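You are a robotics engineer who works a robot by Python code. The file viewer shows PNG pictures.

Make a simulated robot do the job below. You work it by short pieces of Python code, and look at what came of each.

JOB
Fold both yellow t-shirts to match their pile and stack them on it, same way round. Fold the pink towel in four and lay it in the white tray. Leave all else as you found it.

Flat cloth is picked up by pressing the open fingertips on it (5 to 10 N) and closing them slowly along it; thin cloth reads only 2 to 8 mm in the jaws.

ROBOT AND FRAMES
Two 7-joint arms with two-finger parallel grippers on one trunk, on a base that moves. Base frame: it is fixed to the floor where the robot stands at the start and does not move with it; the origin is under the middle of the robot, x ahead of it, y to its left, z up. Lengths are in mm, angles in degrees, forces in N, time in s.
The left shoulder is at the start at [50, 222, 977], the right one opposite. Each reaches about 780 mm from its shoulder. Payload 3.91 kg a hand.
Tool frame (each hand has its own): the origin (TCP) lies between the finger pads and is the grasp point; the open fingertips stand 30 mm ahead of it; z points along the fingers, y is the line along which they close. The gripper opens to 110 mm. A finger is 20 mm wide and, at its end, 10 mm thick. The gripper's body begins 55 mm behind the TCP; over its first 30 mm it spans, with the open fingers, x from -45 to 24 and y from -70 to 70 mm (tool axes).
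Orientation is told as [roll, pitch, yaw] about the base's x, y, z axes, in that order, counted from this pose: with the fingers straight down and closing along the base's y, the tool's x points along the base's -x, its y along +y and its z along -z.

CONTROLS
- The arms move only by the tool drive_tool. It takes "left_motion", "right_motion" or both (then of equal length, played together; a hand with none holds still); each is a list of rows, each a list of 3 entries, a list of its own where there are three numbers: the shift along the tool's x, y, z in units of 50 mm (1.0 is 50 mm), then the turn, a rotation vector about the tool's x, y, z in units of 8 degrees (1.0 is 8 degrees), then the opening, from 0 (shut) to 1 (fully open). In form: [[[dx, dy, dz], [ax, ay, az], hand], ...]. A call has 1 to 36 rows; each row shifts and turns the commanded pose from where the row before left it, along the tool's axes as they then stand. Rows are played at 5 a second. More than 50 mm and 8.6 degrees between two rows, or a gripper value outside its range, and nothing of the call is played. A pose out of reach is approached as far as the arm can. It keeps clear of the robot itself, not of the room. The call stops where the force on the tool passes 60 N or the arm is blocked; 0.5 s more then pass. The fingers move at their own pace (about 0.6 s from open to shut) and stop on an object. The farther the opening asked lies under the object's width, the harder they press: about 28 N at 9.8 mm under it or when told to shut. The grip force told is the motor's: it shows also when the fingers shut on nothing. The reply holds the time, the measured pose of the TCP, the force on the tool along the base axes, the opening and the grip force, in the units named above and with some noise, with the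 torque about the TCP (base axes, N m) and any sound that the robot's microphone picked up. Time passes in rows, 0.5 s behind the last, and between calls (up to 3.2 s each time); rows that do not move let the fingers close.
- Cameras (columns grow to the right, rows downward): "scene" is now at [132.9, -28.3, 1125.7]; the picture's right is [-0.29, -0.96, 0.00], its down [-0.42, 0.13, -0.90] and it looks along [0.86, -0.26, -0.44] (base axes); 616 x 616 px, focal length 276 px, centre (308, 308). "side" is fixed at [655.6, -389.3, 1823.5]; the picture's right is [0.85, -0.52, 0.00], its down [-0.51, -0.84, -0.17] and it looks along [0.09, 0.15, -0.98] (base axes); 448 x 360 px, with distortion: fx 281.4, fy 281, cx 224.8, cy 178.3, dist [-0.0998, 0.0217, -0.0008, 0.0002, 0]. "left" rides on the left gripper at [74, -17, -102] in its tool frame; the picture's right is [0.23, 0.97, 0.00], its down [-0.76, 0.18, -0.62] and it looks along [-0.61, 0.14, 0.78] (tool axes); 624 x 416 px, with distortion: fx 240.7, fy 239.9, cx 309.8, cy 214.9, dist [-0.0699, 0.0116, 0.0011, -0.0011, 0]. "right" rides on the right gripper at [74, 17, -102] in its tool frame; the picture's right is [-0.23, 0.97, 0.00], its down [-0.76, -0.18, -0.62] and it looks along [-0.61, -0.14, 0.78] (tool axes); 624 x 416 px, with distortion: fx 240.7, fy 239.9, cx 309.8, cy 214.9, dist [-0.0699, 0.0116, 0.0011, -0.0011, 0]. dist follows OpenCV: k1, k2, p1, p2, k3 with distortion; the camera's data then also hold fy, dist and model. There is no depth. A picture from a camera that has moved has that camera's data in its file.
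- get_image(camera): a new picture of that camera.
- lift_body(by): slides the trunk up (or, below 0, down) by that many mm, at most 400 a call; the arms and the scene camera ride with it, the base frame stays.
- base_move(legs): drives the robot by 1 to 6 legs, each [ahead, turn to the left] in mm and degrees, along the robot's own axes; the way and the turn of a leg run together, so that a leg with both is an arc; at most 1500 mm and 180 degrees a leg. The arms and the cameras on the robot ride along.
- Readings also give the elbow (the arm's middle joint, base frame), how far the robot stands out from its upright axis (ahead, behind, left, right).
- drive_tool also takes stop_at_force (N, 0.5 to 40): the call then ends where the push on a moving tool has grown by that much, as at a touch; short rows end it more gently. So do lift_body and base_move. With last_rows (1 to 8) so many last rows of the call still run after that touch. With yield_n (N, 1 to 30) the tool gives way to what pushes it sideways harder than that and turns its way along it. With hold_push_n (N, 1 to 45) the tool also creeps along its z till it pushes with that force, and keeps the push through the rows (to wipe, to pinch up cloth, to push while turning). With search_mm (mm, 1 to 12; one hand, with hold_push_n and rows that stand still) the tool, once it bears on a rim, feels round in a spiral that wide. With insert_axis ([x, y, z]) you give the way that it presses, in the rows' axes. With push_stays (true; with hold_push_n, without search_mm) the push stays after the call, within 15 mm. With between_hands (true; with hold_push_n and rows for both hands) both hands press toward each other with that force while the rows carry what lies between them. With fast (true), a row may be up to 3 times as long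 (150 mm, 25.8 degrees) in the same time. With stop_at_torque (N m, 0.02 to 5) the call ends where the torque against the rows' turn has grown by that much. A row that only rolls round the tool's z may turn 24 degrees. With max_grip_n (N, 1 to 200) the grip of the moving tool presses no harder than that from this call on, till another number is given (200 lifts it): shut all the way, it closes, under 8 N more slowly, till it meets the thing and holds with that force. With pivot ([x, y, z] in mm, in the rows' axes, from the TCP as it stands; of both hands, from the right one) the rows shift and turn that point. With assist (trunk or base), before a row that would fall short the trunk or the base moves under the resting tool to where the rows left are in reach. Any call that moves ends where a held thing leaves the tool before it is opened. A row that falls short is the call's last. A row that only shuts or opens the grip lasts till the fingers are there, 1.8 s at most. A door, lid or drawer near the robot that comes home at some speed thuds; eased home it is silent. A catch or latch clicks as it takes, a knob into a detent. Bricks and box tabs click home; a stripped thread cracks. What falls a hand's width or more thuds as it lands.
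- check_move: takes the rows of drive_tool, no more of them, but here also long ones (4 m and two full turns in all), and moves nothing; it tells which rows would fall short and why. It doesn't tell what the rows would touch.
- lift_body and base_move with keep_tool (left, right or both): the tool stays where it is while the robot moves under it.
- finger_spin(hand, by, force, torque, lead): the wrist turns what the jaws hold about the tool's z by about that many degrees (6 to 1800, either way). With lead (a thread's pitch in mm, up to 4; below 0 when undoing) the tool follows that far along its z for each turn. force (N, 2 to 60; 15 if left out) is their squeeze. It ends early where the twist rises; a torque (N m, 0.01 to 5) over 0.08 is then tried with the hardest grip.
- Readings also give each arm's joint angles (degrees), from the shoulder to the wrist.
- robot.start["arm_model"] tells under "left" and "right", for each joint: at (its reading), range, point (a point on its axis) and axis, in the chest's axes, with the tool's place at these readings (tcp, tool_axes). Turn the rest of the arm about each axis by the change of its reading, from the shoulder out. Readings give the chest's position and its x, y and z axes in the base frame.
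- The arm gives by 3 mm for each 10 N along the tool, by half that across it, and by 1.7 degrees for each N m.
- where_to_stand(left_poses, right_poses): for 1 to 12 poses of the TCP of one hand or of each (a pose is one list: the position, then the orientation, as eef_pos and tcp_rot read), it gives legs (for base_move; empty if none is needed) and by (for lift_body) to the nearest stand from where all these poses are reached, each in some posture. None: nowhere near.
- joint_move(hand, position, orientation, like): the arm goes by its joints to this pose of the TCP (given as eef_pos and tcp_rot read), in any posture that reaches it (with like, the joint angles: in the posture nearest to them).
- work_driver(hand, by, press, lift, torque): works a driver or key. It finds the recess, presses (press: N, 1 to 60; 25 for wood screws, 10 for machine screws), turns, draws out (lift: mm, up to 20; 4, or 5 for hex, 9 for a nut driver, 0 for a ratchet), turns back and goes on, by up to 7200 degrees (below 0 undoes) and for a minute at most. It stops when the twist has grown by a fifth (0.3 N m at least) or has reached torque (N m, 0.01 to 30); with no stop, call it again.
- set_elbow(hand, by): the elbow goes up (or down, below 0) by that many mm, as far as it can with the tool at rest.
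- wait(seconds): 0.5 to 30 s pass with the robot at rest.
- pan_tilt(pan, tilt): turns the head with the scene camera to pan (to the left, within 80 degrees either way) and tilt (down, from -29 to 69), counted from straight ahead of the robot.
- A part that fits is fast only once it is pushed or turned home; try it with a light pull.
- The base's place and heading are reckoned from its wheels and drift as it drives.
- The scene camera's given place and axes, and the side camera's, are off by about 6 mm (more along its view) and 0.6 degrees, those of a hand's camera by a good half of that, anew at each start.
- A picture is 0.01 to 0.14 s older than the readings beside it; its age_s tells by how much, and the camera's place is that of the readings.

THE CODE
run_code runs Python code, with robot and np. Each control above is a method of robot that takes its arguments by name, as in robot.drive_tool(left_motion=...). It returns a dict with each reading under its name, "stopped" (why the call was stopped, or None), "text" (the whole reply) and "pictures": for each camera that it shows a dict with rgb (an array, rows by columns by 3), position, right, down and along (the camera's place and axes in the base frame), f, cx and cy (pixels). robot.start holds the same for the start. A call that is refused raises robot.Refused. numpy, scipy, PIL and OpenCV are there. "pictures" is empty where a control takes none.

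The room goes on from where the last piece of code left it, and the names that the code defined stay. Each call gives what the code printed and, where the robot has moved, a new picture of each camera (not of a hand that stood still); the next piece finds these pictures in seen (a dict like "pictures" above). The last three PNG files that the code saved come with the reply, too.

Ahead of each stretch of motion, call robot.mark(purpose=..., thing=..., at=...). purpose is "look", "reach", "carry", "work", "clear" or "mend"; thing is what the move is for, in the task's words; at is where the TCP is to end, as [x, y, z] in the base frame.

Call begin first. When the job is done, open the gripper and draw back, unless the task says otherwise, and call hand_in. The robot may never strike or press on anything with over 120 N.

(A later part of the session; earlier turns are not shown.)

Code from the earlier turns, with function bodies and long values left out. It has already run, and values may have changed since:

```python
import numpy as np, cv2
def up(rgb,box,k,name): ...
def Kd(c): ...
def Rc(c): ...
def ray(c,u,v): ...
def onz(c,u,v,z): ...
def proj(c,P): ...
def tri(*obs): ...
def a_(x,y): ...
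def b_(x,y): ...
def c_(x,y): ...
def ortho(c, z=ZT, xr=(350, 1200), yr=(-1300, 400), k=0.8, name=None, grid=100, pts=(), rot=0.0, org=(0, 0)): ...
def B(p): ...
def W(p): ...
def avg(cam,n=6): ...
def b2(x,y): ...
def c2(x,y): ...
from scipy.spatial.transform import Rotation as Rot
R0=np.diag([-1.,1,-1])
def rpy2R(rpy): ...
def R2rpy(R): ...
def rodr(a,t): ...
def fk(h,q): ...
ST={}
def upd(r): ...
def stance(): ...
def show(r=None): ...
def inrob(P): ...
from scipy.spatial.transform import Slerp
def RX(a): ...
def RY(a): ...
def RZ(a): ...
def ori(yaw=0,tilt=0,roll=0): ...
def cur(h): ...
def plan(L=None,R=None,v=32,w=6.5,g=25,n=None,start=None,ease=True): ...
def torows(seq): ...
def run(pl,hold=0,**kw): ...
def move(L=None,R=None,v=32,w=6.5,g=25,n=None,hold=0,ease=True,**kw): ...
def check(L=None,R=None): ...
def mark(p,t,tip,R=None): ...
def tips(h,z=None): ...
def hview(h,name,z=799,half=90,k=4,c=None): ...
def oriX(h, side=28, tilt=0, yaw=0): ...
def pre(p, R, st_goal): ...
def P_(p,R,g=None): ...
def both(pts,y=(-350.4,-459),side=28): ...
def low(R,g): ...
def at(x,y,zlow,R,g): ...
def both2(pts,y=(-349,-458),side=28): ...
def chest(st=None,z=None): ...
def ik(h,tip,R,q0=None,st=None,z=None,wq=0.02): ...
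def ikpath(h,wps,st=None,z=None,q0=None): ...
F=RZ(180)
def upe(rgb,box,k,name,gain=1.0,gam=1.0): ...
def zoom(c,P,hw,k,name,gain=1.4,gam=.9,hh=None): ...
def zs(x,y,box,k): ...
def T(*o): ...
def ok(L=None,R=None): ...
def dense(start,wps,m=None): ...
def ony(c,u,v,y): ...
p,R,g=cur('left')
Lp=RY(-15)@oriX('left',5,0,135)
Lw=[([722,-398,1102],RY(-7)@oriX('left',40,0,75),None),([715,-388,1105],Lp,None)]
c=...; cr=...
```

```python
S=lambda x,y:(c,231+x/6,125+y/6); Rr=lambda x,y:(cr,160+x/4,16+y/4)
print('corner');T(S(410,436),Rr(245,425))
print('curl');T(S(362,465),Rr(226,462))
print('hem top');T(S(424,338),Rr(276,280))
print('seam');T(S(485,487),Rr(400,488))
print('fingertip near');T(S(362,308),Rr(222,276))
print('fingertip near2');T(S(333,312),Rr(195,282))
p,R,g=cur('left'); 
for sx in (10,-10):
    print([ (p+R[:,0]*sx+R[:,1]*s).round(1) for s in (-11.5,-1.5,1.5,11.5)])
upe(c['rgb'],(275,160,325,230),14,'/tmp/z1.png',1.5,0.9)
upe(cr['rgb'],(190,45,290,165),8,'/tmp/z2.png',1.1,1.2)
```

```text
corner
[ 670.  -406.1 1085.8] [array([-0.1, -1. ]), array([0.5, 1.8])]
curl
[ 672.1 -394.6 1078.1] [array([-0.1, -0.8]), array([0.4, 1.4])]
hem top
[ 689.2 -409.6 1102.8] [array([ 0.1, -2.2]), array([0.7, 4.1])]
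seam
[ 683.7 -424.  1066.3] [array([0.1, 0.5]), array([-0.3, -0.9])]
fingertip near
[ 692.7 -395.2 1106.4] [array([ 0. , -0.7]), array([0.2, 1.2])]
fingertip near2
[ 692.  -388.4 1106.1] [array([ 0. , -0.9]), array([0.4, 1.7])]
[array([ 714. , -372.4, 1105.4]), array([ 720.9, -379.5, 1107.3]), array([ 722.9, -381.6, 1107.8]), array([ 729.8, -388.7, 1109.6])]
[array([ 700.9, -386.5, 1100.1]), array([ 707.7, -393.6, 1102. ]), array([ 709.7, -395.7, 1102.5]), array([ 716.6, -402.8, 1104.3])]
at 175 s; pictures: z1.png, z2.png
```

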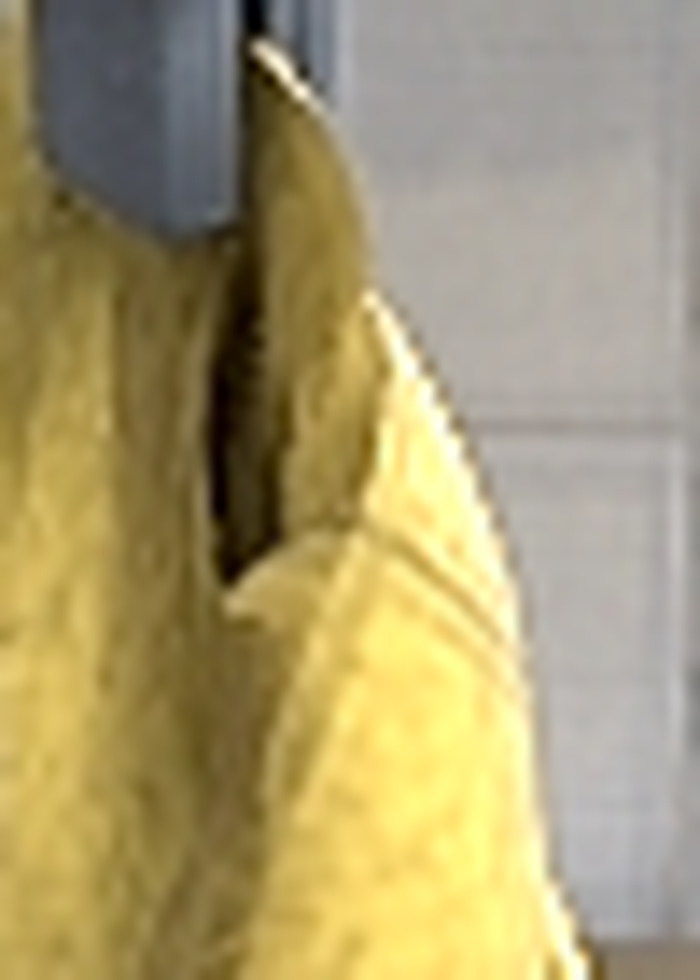

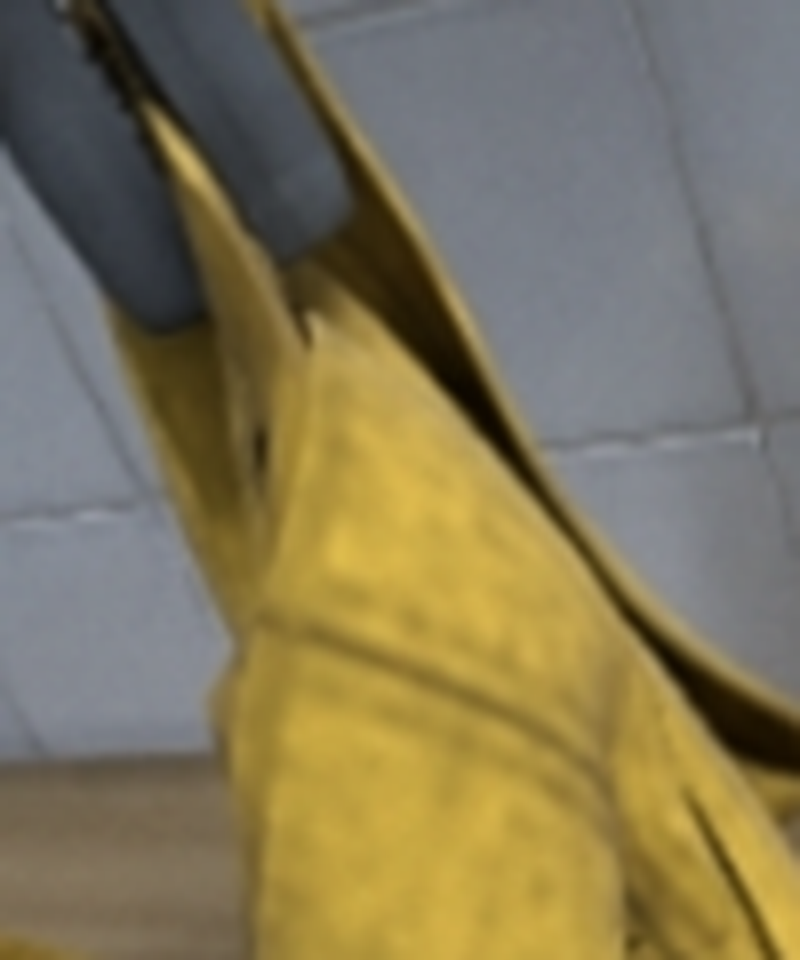

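```python
Rg=ori(5,82)@F
Rw=[([648,-440,1064],ori(13,83)@F,44),([666,-409,1069],Rg,38)]
if ok(None,Rw+[([696,-406,1066],Rg,38)]):
    mark('mend','yellow t-shirt',[696,-406,1066],Rg)
    r=move(None,Rw,v=22)
    c=avg('scene',8); cr=avg('right',8)
    zoom(c,np.array([690,-400,1075]),45,9,'/tmp/z1.png')
    zoom(cr,np.array([690,-400,1075]),100,4,'/tmp/z2.png',gain=1.1,gam=1.1)
```

```text
check: every row is in reach
t 176.5 stop None stance [ 153.7 -414.2   -0.4] chest z 1104.3
  left p [ 705.8 -390.1 1133.2] rpyB [  10.9   15.4 -133.2] F [ 0.9  0.1 -1.5] gap 3.0 gf 28.2 elb [ 464.1 -185.1 1255. ] q [ 121.    6. -101.   59.  -76.   91.   97.]
  right p [ 636.4 -411.3 1073.2] rpyB [  -0.1   82.1 -175.4] F [-5.5  0.2  0.5] gap 39.3 gf 0.0 elb [ 488.1 -704.3 1169. ] q [ 104.   16. -103.  121.   16.  -95.  -75.]
  tip right [ 666.  -408.9 1069.1] err [0.  0.1 0.1] ang 0.3 rows 5
["right joints allow a turn about the tool's z of: [260.0, -150.0]", 'stops so far: 1']
/tmp/z1.png box (np.int64(250), np.int64(154), np.int64(340), np.int64(244)) k 9
/tmp/z2.png box (np.int64(195), np.int64(50), np.int64(395), np.int64(250)) k 4
at 177 s; pictures: scene, right, side, z1.png, z2.png
```

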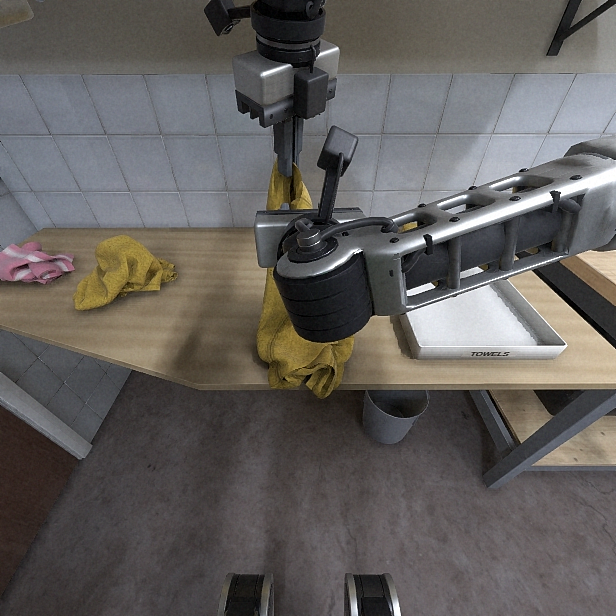

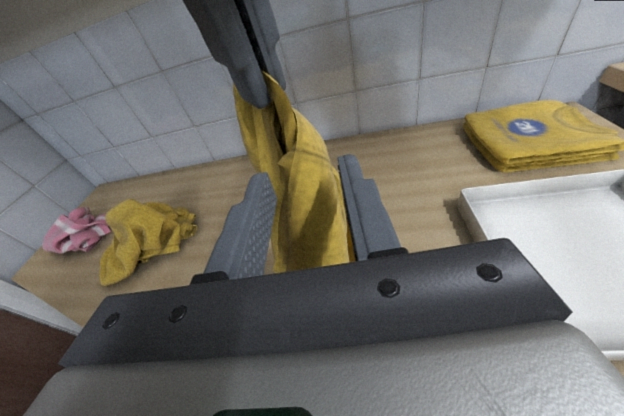

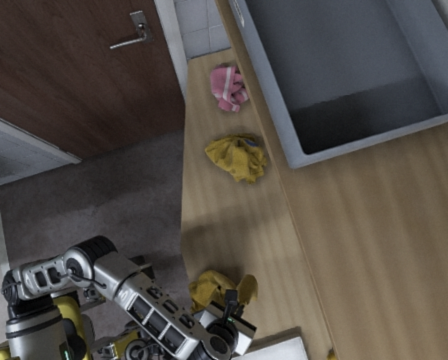

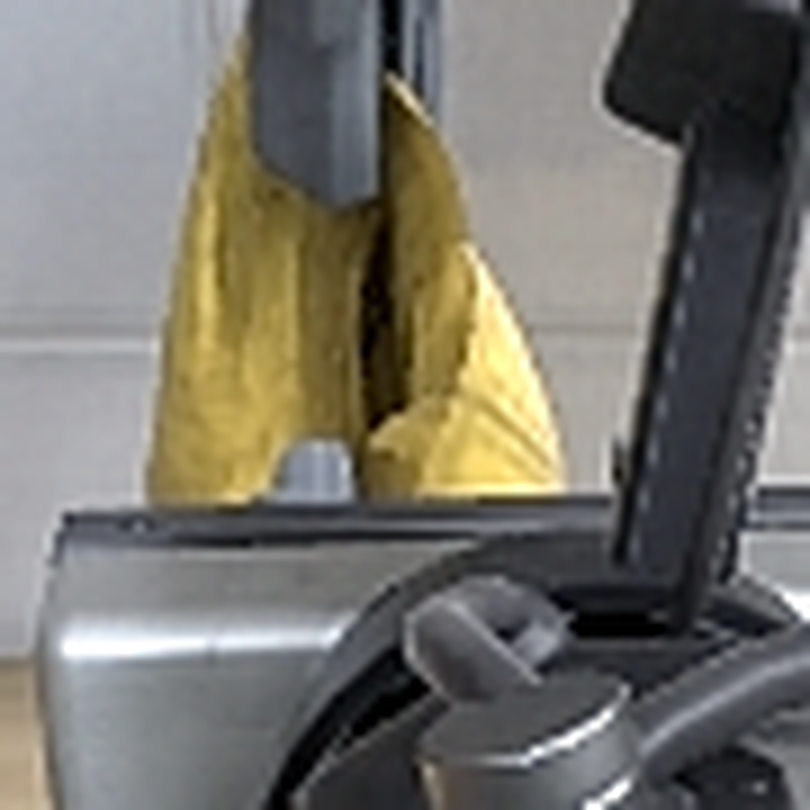

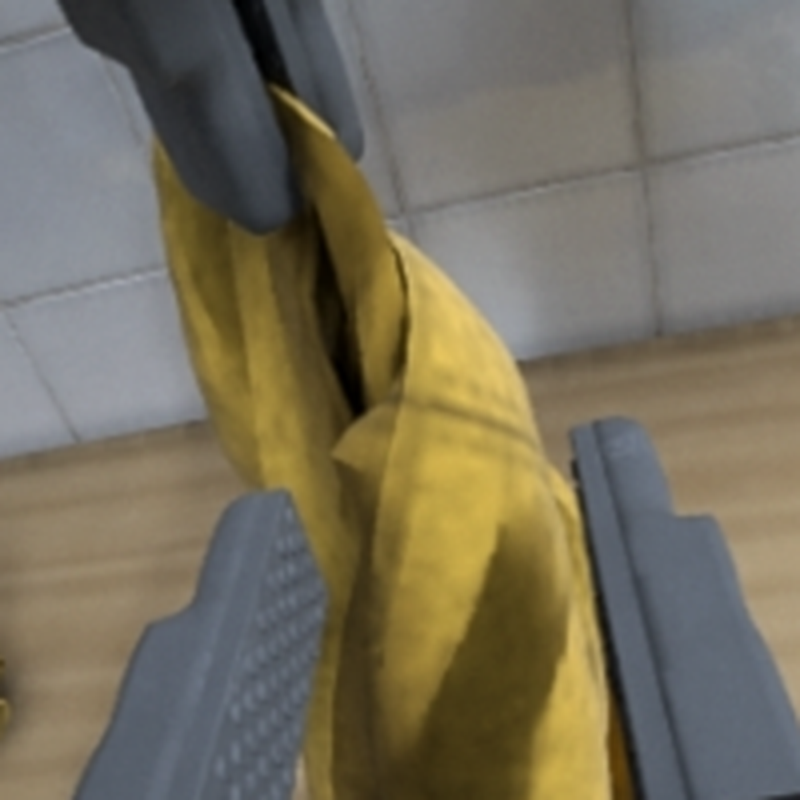

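```python
cr=avg('right',16)
upe(cr['rgb'],(262,95,322,235),7,'/tmp/z1.png',1.9,1.0)
upe(cr['rgb'],(268,135,312,185),18,'/tmp/z2.png',2.0,1.2)
S=lambda x,y:(c,250+x/9,154+y/9); Rr=lambda x,y:(cr,195+x/4,50+y/4)
print('corner');T(S(452,398),Rr(402,397))
print('curl');T(S(366,440),Rr(332,455))
print('hemtop');T(S(468,245),Rr(392,235))
print('finger');T(S(340,210),Rr(262,235))
print('finger');T(S(388,75),Rr(272,88))
```

```text
corner
[ 672.9 -406.  1084.3] [array([-1. , -1.3]), array([2.8, 2.2])]
curl
[ 669.9 -393.  1078.6] [array([-0.7, -1. ]), array([2.1, 1.7])]
hemtop
[ 679.8 -409.3 1105.3] [array([-0.6, -1.8]), array([2.3, 3.7])]
finger
[ 680.6 -390.6 1109.5] [array([-0.3, -1.3]), array([1.4, 2.8])]
finger
[ 678.6 -399.1 1128.2] [array([ 0.1, -1.2]), array([0.5, 2.9])]
at 177 s; pictures: z1.png, z2.png
```

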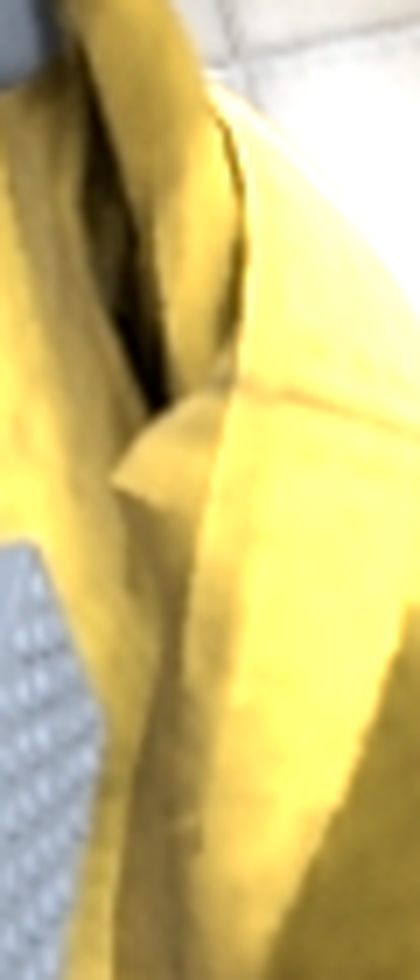

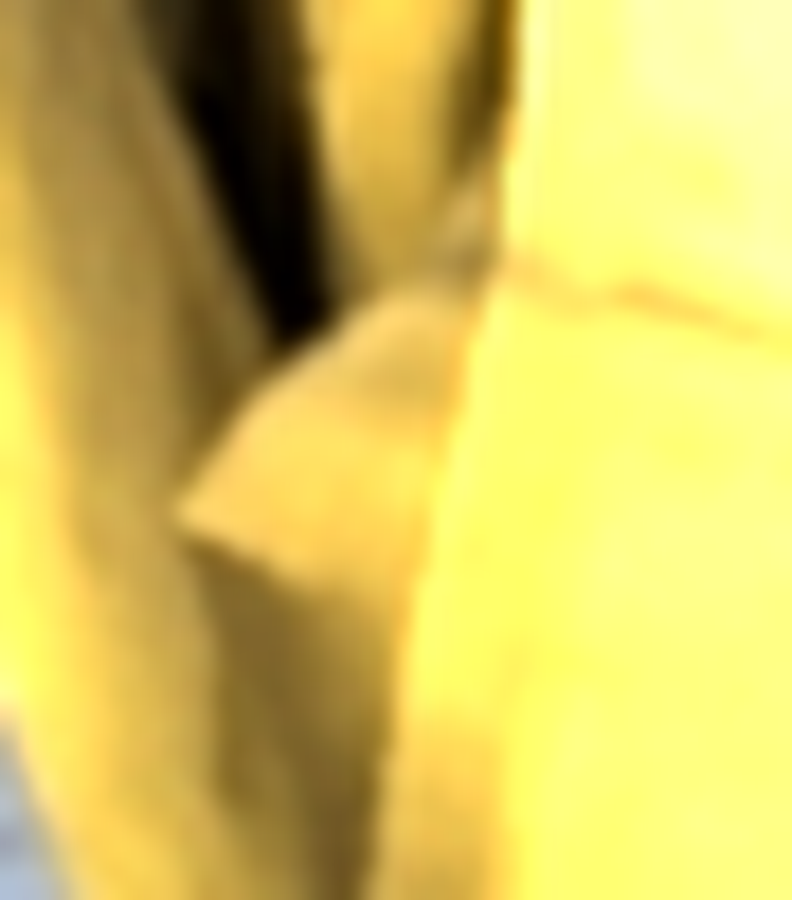

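```python
print([k for k in ST.keys()][:40])
p1,R1,_=cur('right')
R0p=ori(22,84)@F
Rp=Rot.from_euler('xyz',[-0.6,84,-158.3],degrees=True).as_matrix()@R0
tcp0=np.array([617.9,-490.3,1061.0]); tcp1=p1-30*R1[:,2]
Rw_=RZ(-14.3)
def recam(cam,tcp1,R1,tcp0,R0_):
    D=Rw_@R0_@R1.T@Rw_.T
    o=dict(cam); 
    o['position']=W(tcp0)+D@(np.array(cam['position'])-W(tcp1))
    for k in ('right','down','along'): o[k]=D@np.array(cam[k])
    return o
cr0=recam(cr,tcp1,R1,tcp0,Rp)
print(B(cr0['position']))
R0r=lambda x,y:(cr0,160+x/4,16+y/4)
print('ridge');T(R0r(245,425),Rr(402,397))
print('curl');T(R0r(226,462),Rr(332,455))
print('hemtop');T(R0r(276,280),Rr(392,235))
print('finger');T(R0r(195,282),Rr(262,235))
print('wing at finger');T(R0r(192,165),Rr(272,88))
print('seam');T(R0r(420,505),Rr(540,455))
```

```text
['stopped', 'time_s', 'left_eef_pos', 'left_tcp_rot', 'left_ft_force', 'left_wrist_torque', 'left_finger_gap', 'left_finger_force', 'left_joint angles', 'left_elbow', 'right_eef_pos', 'right_tcp_rot', 'right_ft_force', 'right_wrist_torque', 'right_finger_gap', 'right_finger_force', 'right_joint angles', 'right_elbow', 'trunk travel left (down, up)', 'robot x, y, heading', 'stands out', 'chest position', 'chest axes', 'head pan, tilt', "left joints allow a turn about the tool's z of", "right joints allow a turn about the tool's z of", 'left_mean force', 'right_mean force', 'stops so far', 'stopped in leg 1', 'left hand out of reach, approached as far as the arm can']
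[ 538.5 -542.8 1144.4]
ridge
[ 671.2 -405.1 1086.8] [array([-0. , -0.4]), array([-0. ,  0.5])]
curl
[ 675.9 -390.  1076.7] [array([-0.1,  0.5]), array([-0. , -0.7])]
hemtop
[ 693.4 -405.9 1103.4] [array([0. , 1.6]), array([-0.1, -1.9])]
finger
[ 694.8 -385.4 1106.2] [array([-0. ,  0.2]), array([-0. , -0.3])]
wing at finger
[ 699.5 -393.3 1125. ] [array([0. , 0.2]), array([-0.1, -0.4])]
seam
[ 691.5 -420.9 1057.9] [array([ 0.1, -1. ]), array([-0. ,  1.1])]
at 177 s; pictures: none, as the robot has not moved
```

```python
mark('mend','yellow t-shirt',[692,-404,1072],Rg)
r=move(None,[([676,-403,1073],Rg,42),([692,-403,1072],Rg,40)],n=3)
cr=avg('right',6); zoom(cr,np.array([690,-400,1075]),100,4,'/tmp/z1.png',gain=1.3,gam=1.1)
r=move(None,[([692,-406,1072],Rg,0)],n=4,ease=False,hold=1)
cr=avg('right',6); zoom(cr,np.array([690,-400,1075]),100,4,'/tmp/z2.png',gain=1.3,gam=1.1)
```

```text
t 177.7 stop None stance [ 153.7 -414.2   -0.3] chest z 1104.8
  left p [ 705.7 -389.8 1133.2] rpyB [  10.9   15.4 -133.2] F [ 1.   0.2 -1.4] gap 3.0 gf 27.8 elb [ 463.9 -184.1 1256. ] q [ 121.    6. -101.   59.  -76.   91.   97.]
  right p [ 663.  -405.3 1076. ] rpyB [   0.    82.1 -175.2] F [-7.1  0.5 -1.1] gap 39.3 gf 0.2 elb [ 488.3 -701.1 1171. ] q [ 104.   16. -104.  116.   16.  -90.  -75.]
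  tip right [ 692.6 -402.8 1071.9] err [ 0.6  0.2 -0.1] ang 0.2 rows 3
["right joints allow a turn about the tool's z of: [270.0, -150.0]", 'stops so far: 1']
/tmp/z1.png box (np.int64(201), np.int64(76), np.int64(401), np.int64(276)) k 4
t 178.8 stop None stance [ 153.7 -414.2   -0.4] chest z 1104.8
  left p [ 705.8 -390.  1133.2] rpyB [  10.9   15.4 -133.2] F [ 1.1 -0.2 -1.3] gap 3.0 gf 27.8 elb [ 463.9 -184.1 1256. ] q [ 121.    6. -101.   59.  -76.   91.   97.]
  right p [ 661.9 -408.2 1076.7] rpyB [  -0.2   81.5 -174.8] F [-5.4  1.   0.5] gap 4.4 gf 9.6 elb [ 487.6 -706.5 1172. ] q [ 104.   17. -103.  116.   17.  -89.  -76.]
  tip right [ 691.5 -405.4 1072.3] err [-0.5  0.6  0.3] ang 0.6 rows 5
["right joints allow a turn about the tool's z of: [270.0, -150.0]", 'stops so far: 1']
/tmp/z2.png box (np.int64(198), np.int64(77), np.int64(398), np.int64(277)) k 4
at 179 s; pictures: scene, right, side, z1.png, z2.png
```

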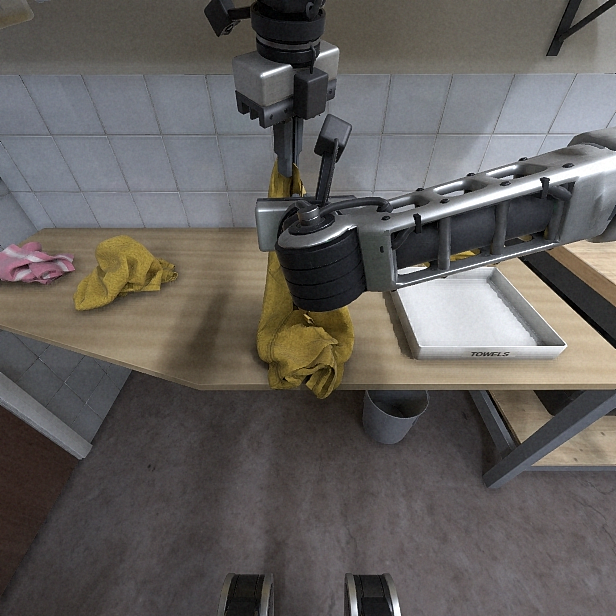

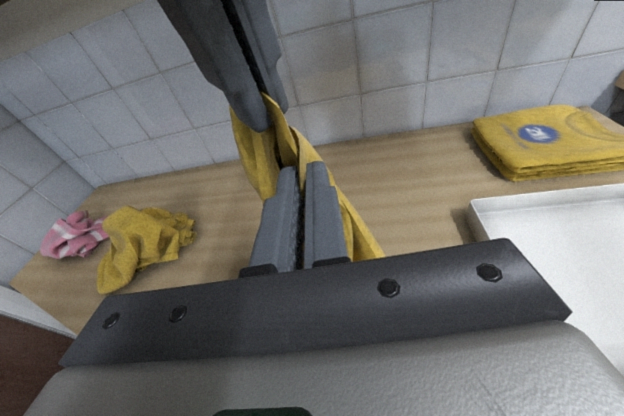

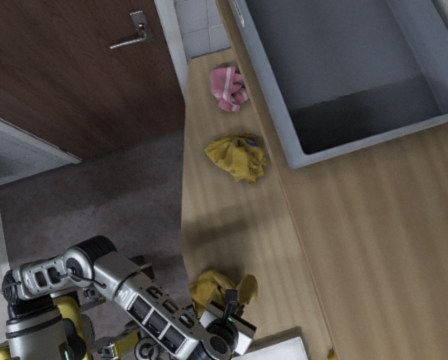

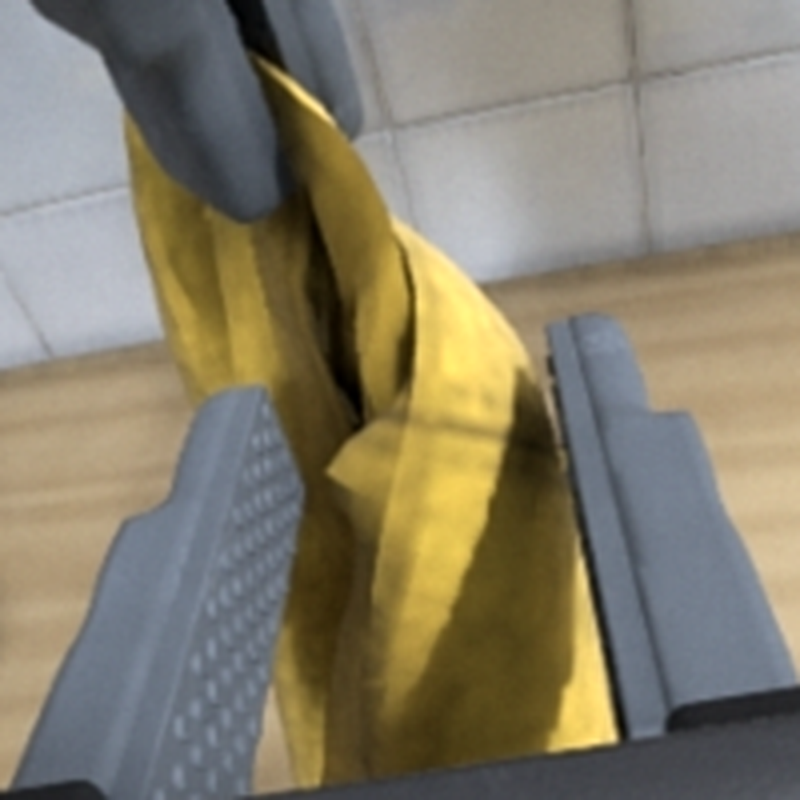

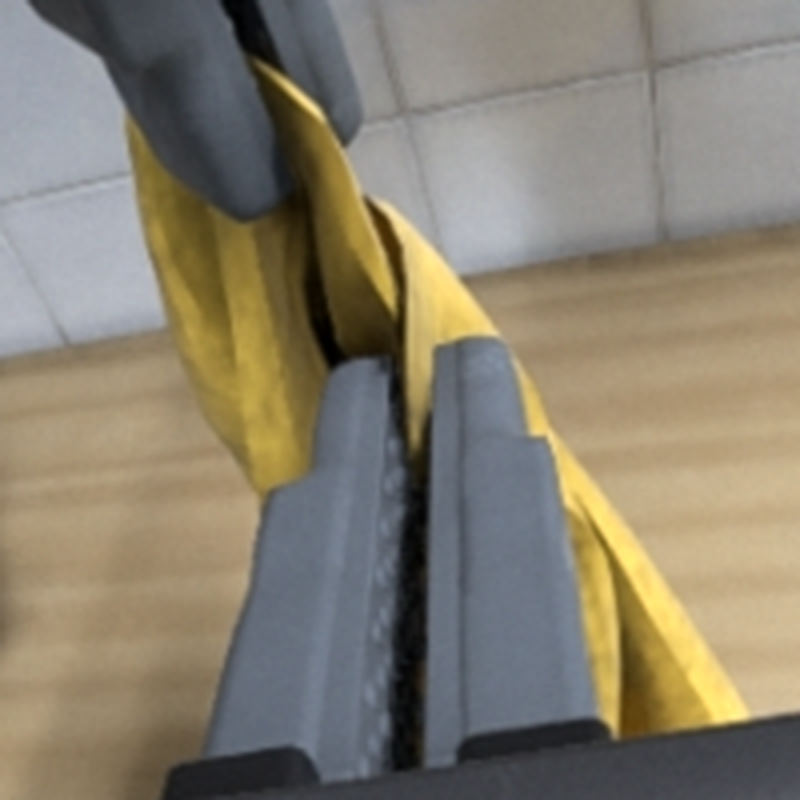

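```python
mark('mend','yellow t-shirt',[680,-455,1075],ori(15,80)@F)
pL,RL,_=cur('left')
Lw=[(pL+[0,4,0],RL,0)]
Rw=[([680,-455,1072],ori(15,80)@F,0)]
if ok(Lw,Rw):
    r=move(Lw,None,n=1,max_grip_n=5)
    r=move(None,Rw,n=8,ease=False,stop_at_force=9)
    c=avg('scene',6); cr=avg('right',6)
    zoom(c,np.array([700,-420,1075]),60,7,'/tmp/z1.png')
    zoom(cr,np.array([700,-410,1085]),100,4,'/tmp/z2.png',gain=1.3,gam=1.1)
```

```text
check: every row is in reach
t 180.1 stop None stance [ 153.7 -414.3   -0.4] chest z 1104.8
  left p [ 705.8 -386.1 1133.9] rpyB [  10.9   15.4 -132.9] F [ 2.1 -0.7 -1.4] gap 3.4 gf 7.5 elb [ 464.1 -181.  1256. ] q [ 121.    6. -101.   60.  -76.   91.   97.]
  right p [ 662.1 -408.2 1076.8] rpyB [  -0.2   81.5 -174.8] F [-5.4  1.3  0.6] gap 4.4 gf 9.5 elb [ 487.6 -706.5 1172. ] q [ 104.   17. -103.  116.   17.  -89.  -76.]
  tip left [ 715.3 -384.3 1105.5] err [ 0.  -0.1  0.7] ang 0.3 rows 1
["left joints allow a turn about the tool's z of: [270.0, -80.0]", 'stops so far: 1']
t 182.6 stop stopped in row 7 (right hand): the force on the tool changed by as much as was asked; the commanded pose now lies on the row's line, as far along as the tool got stance [ 153.7 -414.3   -0.4] chest z 1104.8
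  left p [ 703.6 -390.6 1131.6] rpyB [  11.1   14.5 -133.3] F [ 0.8 -3.6 -2.1] gap 3.4 gf 5.6 elb [ 464.1 -181.  1255. ] q [ 121.    6. -101.   60.  -76.   91.   98.]
  right p [ 655.2 -441.8 1077.9] rpyB [  -0.1   81.1 -167.5] F [-4.1  3.9  2. ] gap 4.0 gf 28.0 elb [ 466.3 -764.5 1172. ] q [ 106.   29. -105.  124.   14.  -79.  -78.]
  tip right [ 684.1 -435.3 1073.3] err [ 4.1 19.7  1.3] ang 2.6 rows 8
["right joints allow a turn about the tool's z of: [280.0, -140.0]", 'stops so far: 1', "stopped in row 7 (right hand): the force on the tool changed by as much as was asked; the commanded pose now lies on the row's line, as far along as the tool got"]
/tmp/z1.png box (np.int64(249), np.int64(136), np.int64(369), np.int64(256)) k 7
/tmp/z2.png box (np.int64(172), np.int64(50), np.int64(372), np.int64(250)) k 4
at 183 s; pictures: scene, right, side, z1.png, z2.png
```

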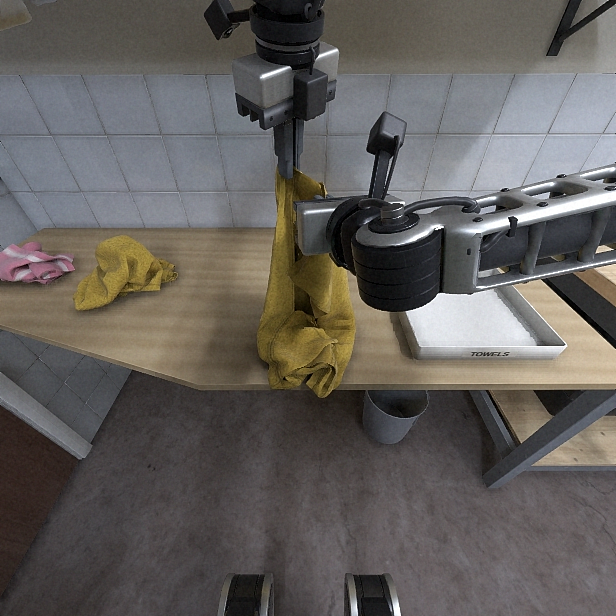

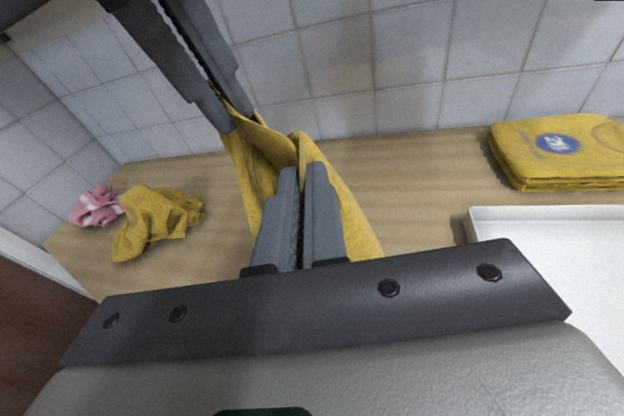

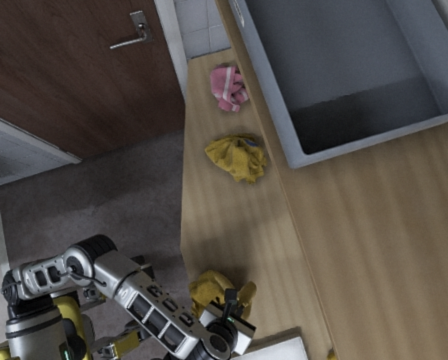

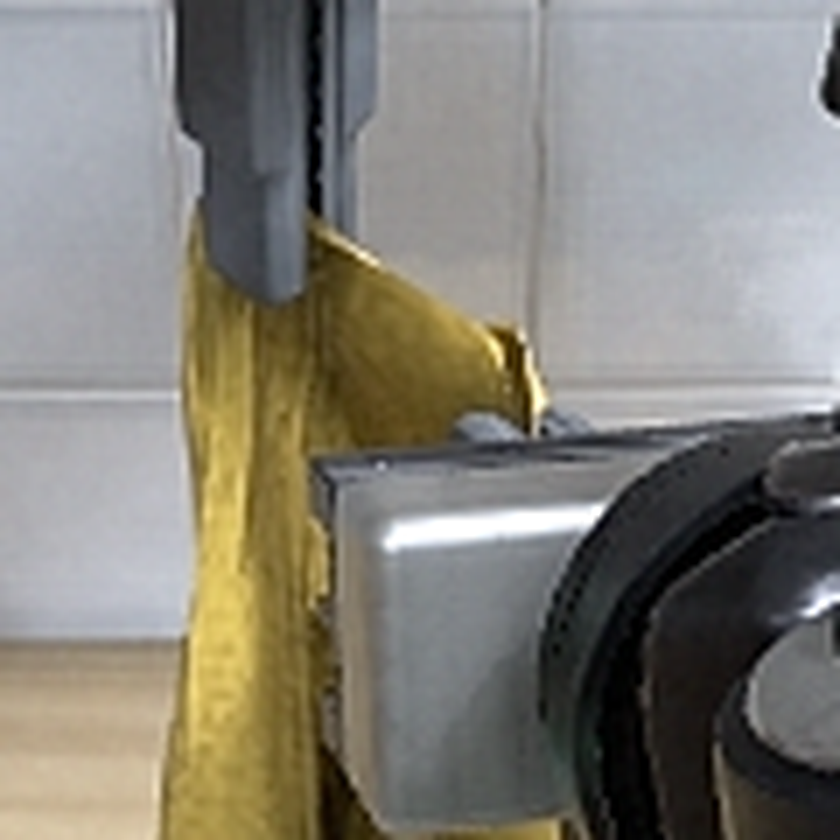

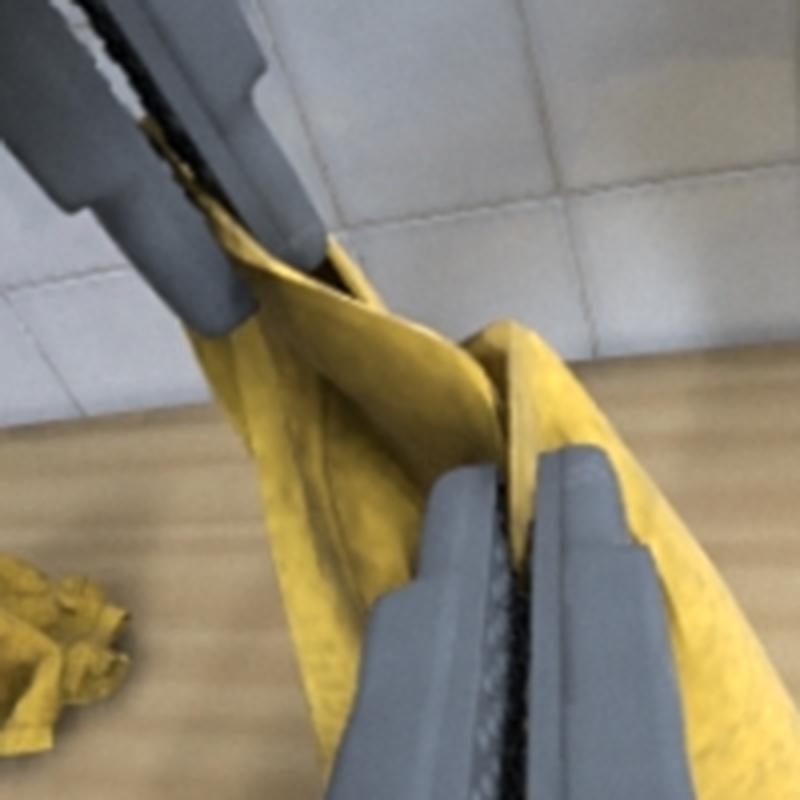

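```python
pL,RL,_=cur('left'); pR,RR,_=cur('right')
r=move([(pL,RL,0)],None,n=1,hold=1,max_grip_n=200)
r=move(None,[(pR,RR,0)],n=1,hold=1,max_grip_n=3)
Rw=[([678,-470,1072],ori(20,80)@F,0)]
r=move(None,Rw,n=7,ease=False,stop_at_force=12)
c=avg('scene',6); cr=avg('right',6)
zoom(c,np.array([700,-420,1075]),60,7,'/tmp/z1.png')
zoom(cr,np.array([700,-420,1085]),100,4,'/tmp/z2.png',gain=1.3,gam=1.1)
```

```text
t 184.9 stop None stance [ 153.7 -414.2   -0.3] chest z 1104.8
  left p [ 704.2 -390.9 1132. ] rpyB [  10.8   14.6 -133.5] F [ 0.6 -3.3 -3. ] gap 2.9 gf 27.7 elb [ 464.6 -182.9 1255. ] q [ 121.    6. -101.   60.  -76.   91.   97.]
  right p [ 655.5 -441.5 1077.7] rpyB [  -0.4   80.7 -167.4] F [-4.2  4.2  1.9] gap 4.0 gf 27.7 elb [ 466.5 -765.5 1172. ] q [ 106.   29. -105.  124.   14.  -78.  -78.]
  tip left [ 713.4 -389.4 1103.5] err [ 0.5 -0.1  0.4] ang 0.3 rows 2
['left_mean force: [-0.21, -3.59, -2.45]', 'right_mean force: [-2.99, 5.18, 1.92]', "left joints allow a turn about the tool's z of: [270.0, -80.0]", 'stops so far: 1']
t 185.6 stop None stance [ 153.7 -414.2   -0.4] chest z 1104.8
  left p [ 704.2 -390.8 1131.9] rpyB [  10.8   14.7 -133.5] F [ 0.6 -3.2 -2.6] gap 2.9 gf 28.1 elb [ 464.6 -182.9 1255. ] q [ 121.    6. -101.   60.  -76.   91.   97.]
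  right p [ 655.6 -442.5 1077.2] rpyB [   0.2   81.2 -167.4] F [-2.9  2.9  1.3] gap 5.3 gf 4.1 elb [ 467.  -763.3 1171. ] q [ 105.   28. -105.  124.   14.  -79.  -78.]
  tip right [ 684.6 -436.1 1072.6] err [ 0.4 -0.8 -0.6] ang 0.2 rows 2
["right joints allow a turn about the tool's z of: [270.0, -140.0]", 'stops so far: 1']
t 187.7 stop None stance [ 153.7 -414.2   -0.3] chest z 1104.8
  left p [ 704.5 -390.  1132.4] rpyB [  10.8   14.7 -133.4] F [ 0.3 -1.4 -2.1] gap 2.9 gf 27.7 elb [ 464.6 -182.9 1255. ] q [ 121.    6. -101.   60.  -76.   91.   97.]
  right p [ 649.9 -479.5 1077. ] rpyB [  -0.7   80.1 -160.8] F [-2.8  1.2  0.8] gap 4.6 gf 1.1 elb [ 430.7 -823.1 1166. ] q [ 106.   42. -106.  130.   12.  -64.  -82.]
  tip right [ 677.7 -469.5 1071.8] err [-0.3  0.5 -0.2] ang 0.2 rows 7
["right joints allow a turn about the tool's z of: [320.0, -130.0]", 'stops so far: 1']
/tmp/z1.png box (np.int64(249), np.int64(136), np.int64(369), np.int64(256)) k 7
/tmp/z2.png box (np.int64(148), np.int64(41), np.int64(348), np.int64(241)) k 4
at 188 s; pictures: scene, right, side, z1.png, z2.png
```

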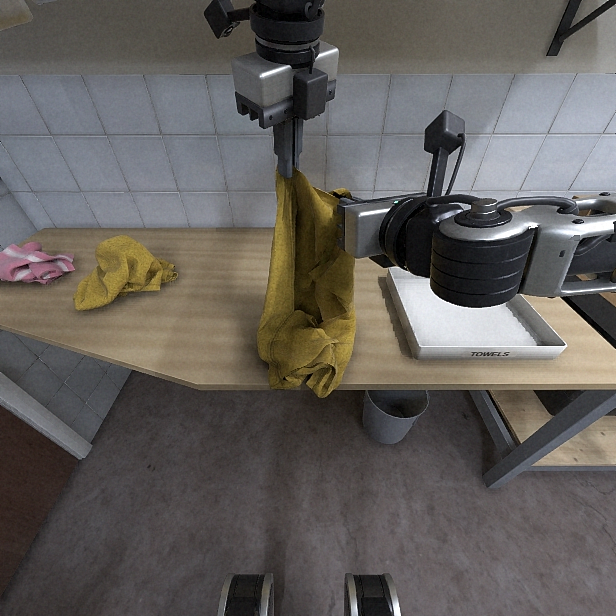

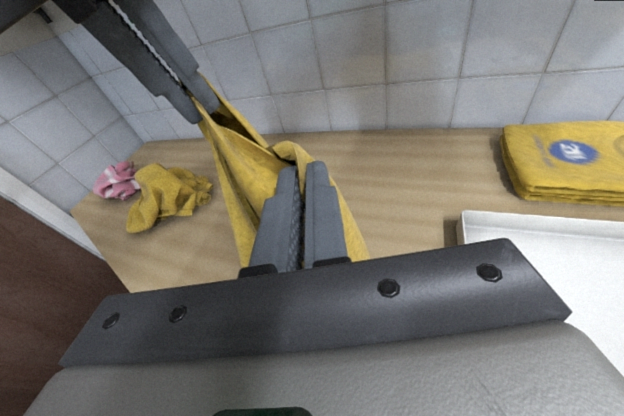

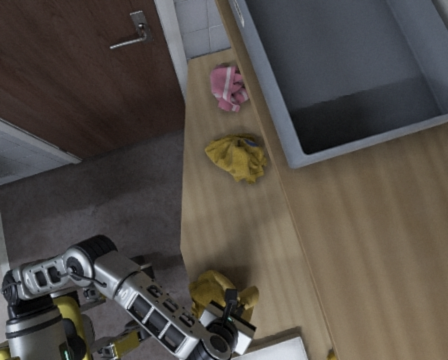

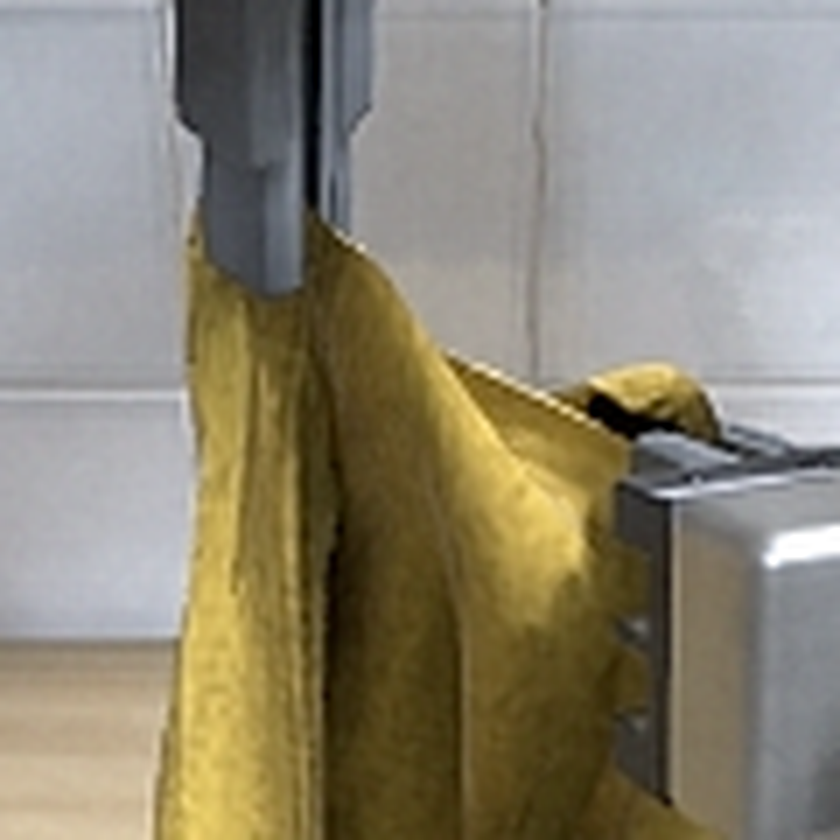

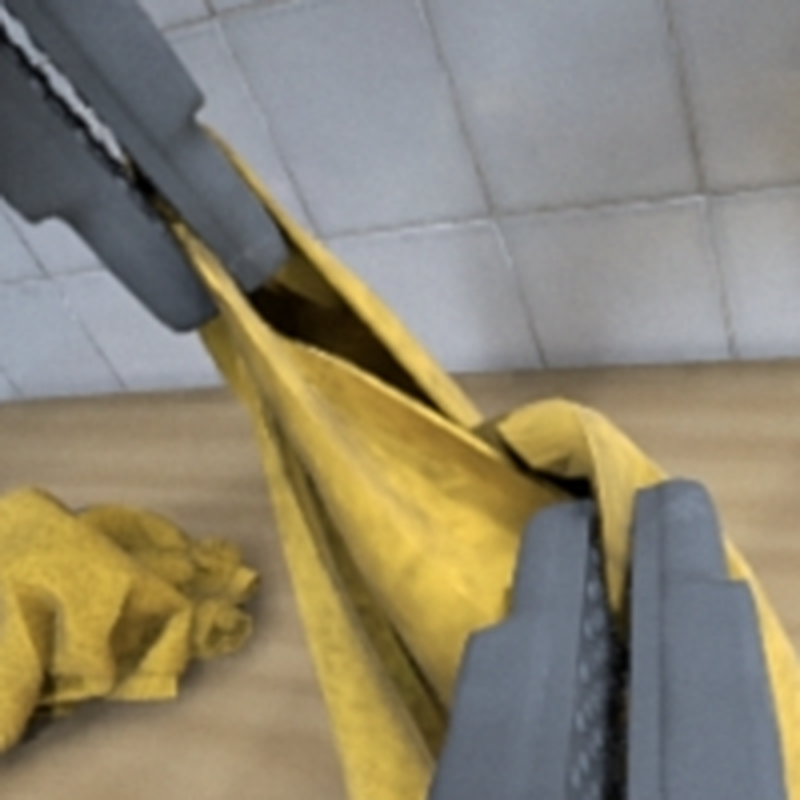

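```python
Rw=[([672,-530,1085],ori(32,76)@F,0)]
if ok(None,Rw):
    r=move(None,Rw,n=5,ease=False)
    c=avg('scene',6); cr=avg('right',6)
    zoom(c,np.array([700,-450,1075]),70,6,'/tmp/z1.png')
    upe(cr['rgb'],(110,60,370,260),4,'/tmp/z2.png',1.3,1.1)
```

```text
check: every row is in reach
t 189.9 stop None stance [ 153.7 -414.2   -0.4] chest z 1104.8
  left p [ 704.7 -389.6 1132.6] rpyB [  10.8   14.9 -133.4] F [ 2.5  0.4 -0.3] gap 2.9 gf 27.8 elb [ 464.6 -182.9 1255. ] q [ 121.    6. -101.   60.  -76.   91.   97.]
  right p [ 647.2 -546.6 1092. ] rpyB [   0.4   75.7 -147.9] F [-5.3 -0.9 -0.2] gap 3.0 gf 4.3 elb [ 347.1 -891.9 1168. ] q [ 117.   62. -113.  129.   27.  -32. -100.]
  tip right [ 671.9 -531.3 1084.6] err [-0.1 -1.3 -0.4] ang 0.4 rows 5
["right joints allow a turn about the tool's z of: [360.0, -110.0]", 'stops so far: 1']
/tmp/z1.png box (np.int64(259), np.int64(126), np.int64(399), np.int64(266)) k 6
at 191 s; pictures: scene, right, side, z1.png, z2.png
```

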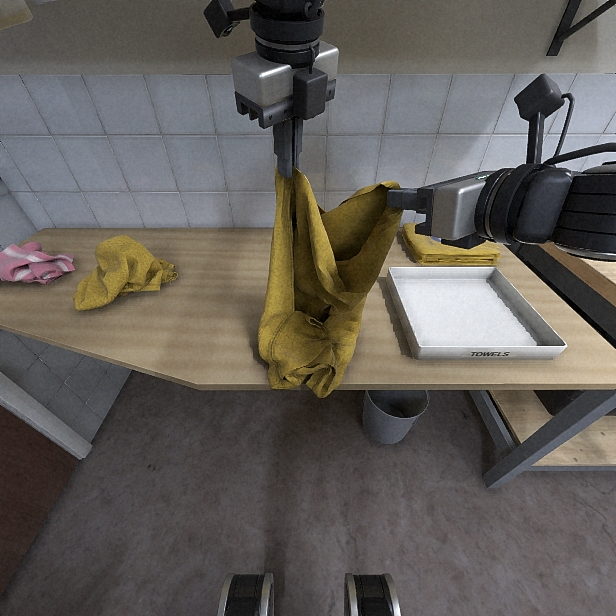

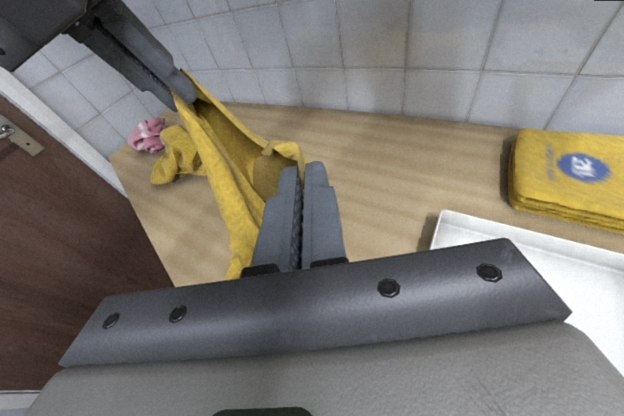

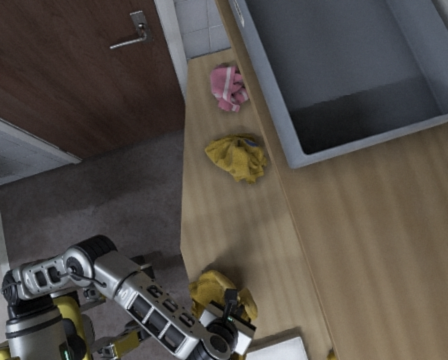

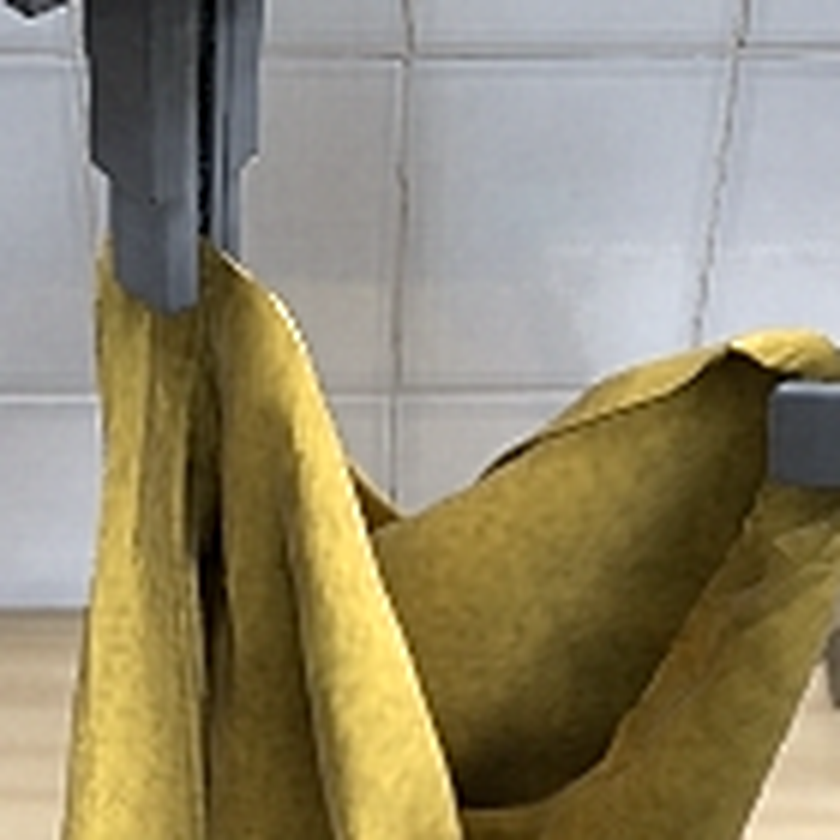

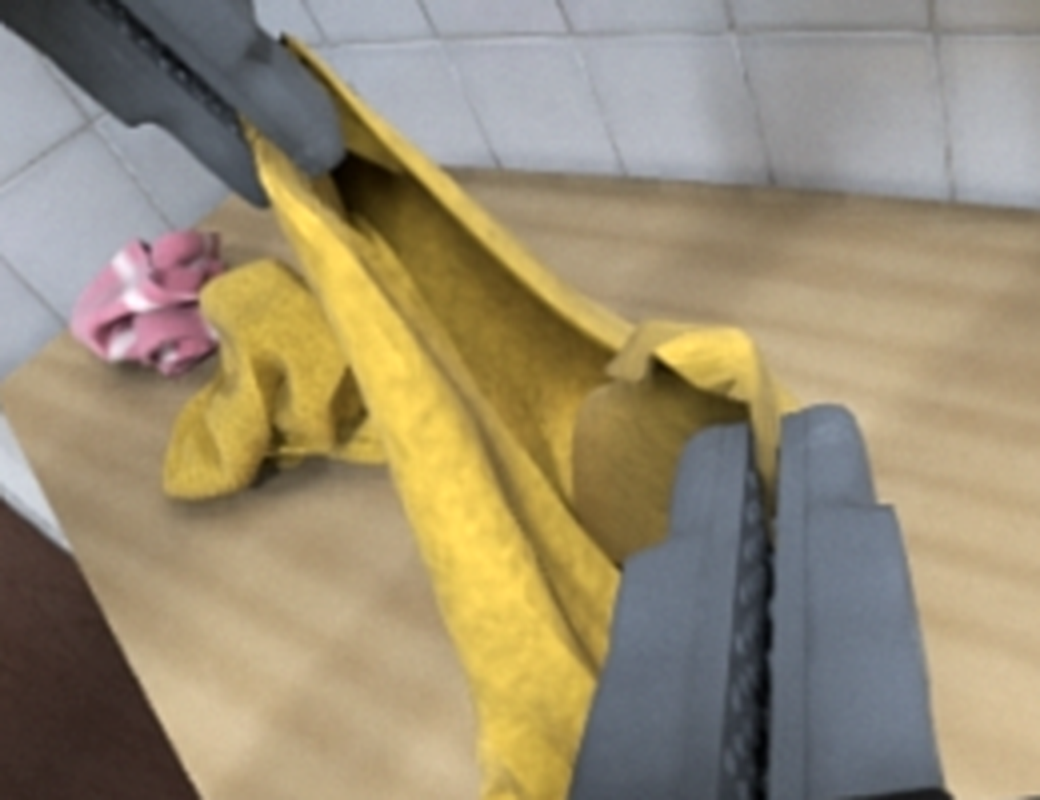

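```python
YC=-375
Le=oriX('left',20,8)@F; Re=oriX('right',20,8)@F
pL,RL,_=cur('left'); pR,RR,_=cur('right')
print(np.degrees(Rot.from_matrix(Le@RL.T).magnitude()),np.degrees(Rot.from_matrix(Re@RR.T).magnitude()))
def slerpR(A,Bm,t): return Slerp([0,1],Rot.from_matrix([A,Bm]))(t).as_matrix()
Lw=[([690,-290,1125],slerpR(RL,Le,.4),None),([610,-225,1150],slerpR(RL,Le,.75),None),([490,YC+166,1140],Le,None)]
Rw=[([675,-540,1120],ori(5,45)@F,None),([610,-545,1150],slerpR(ori(5,45)@F,Re,.55),None),([490,YC-166,1140],Re,None)]
ikpath('left',Lw); ikpath('right',Rw)
ok(Lw,Rw)
```

```text
52.821719315789856 136.49341162323472
[ 690 -290 1125] q [123.  25. -99.  69. -69.  94. 108.] err 0.0 0.0 elb [ 441.  -85. 1254.] wr [ 645. -270. 1339.]
[ 610 -225 1150] q [129.  45. -97.  87. -59.  96. 124.] err 0.0 0.0 elb [ 382.    4. 1244.] wr [ 577. -173. 1361.]
[ 490 -209 1140] q [136.  65. -94. 113. -50.  95. 146.] err 0.0 0.0 elb [ 307.   68. 1208.] wr [ 461. -134. 1345.]
[ 675 -540 1120] q [ 129.   39. -103.  110.   81.  -72. -112.] err 0.0 0.0 elb [ 391. -811. 1255.] wr [ 520. -554. 1276.]
[ 610 -545 1150] q [ 135.   36. -100.   97.  112.  -88.  -73.] err 0.0 0.0 elb [ 381. -799. 1280.] wr [ 531. -563. 1355.]
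[ 490 -541 1140] q [ 143.   51. -102.  114.  134.  -82.  -28.] err 0.0 0.0 elb [ 325. -858. 1263.] wr [ 461. -616. 1345.]
check: every row is in reach
at 194 s; pictures: scene, side
```

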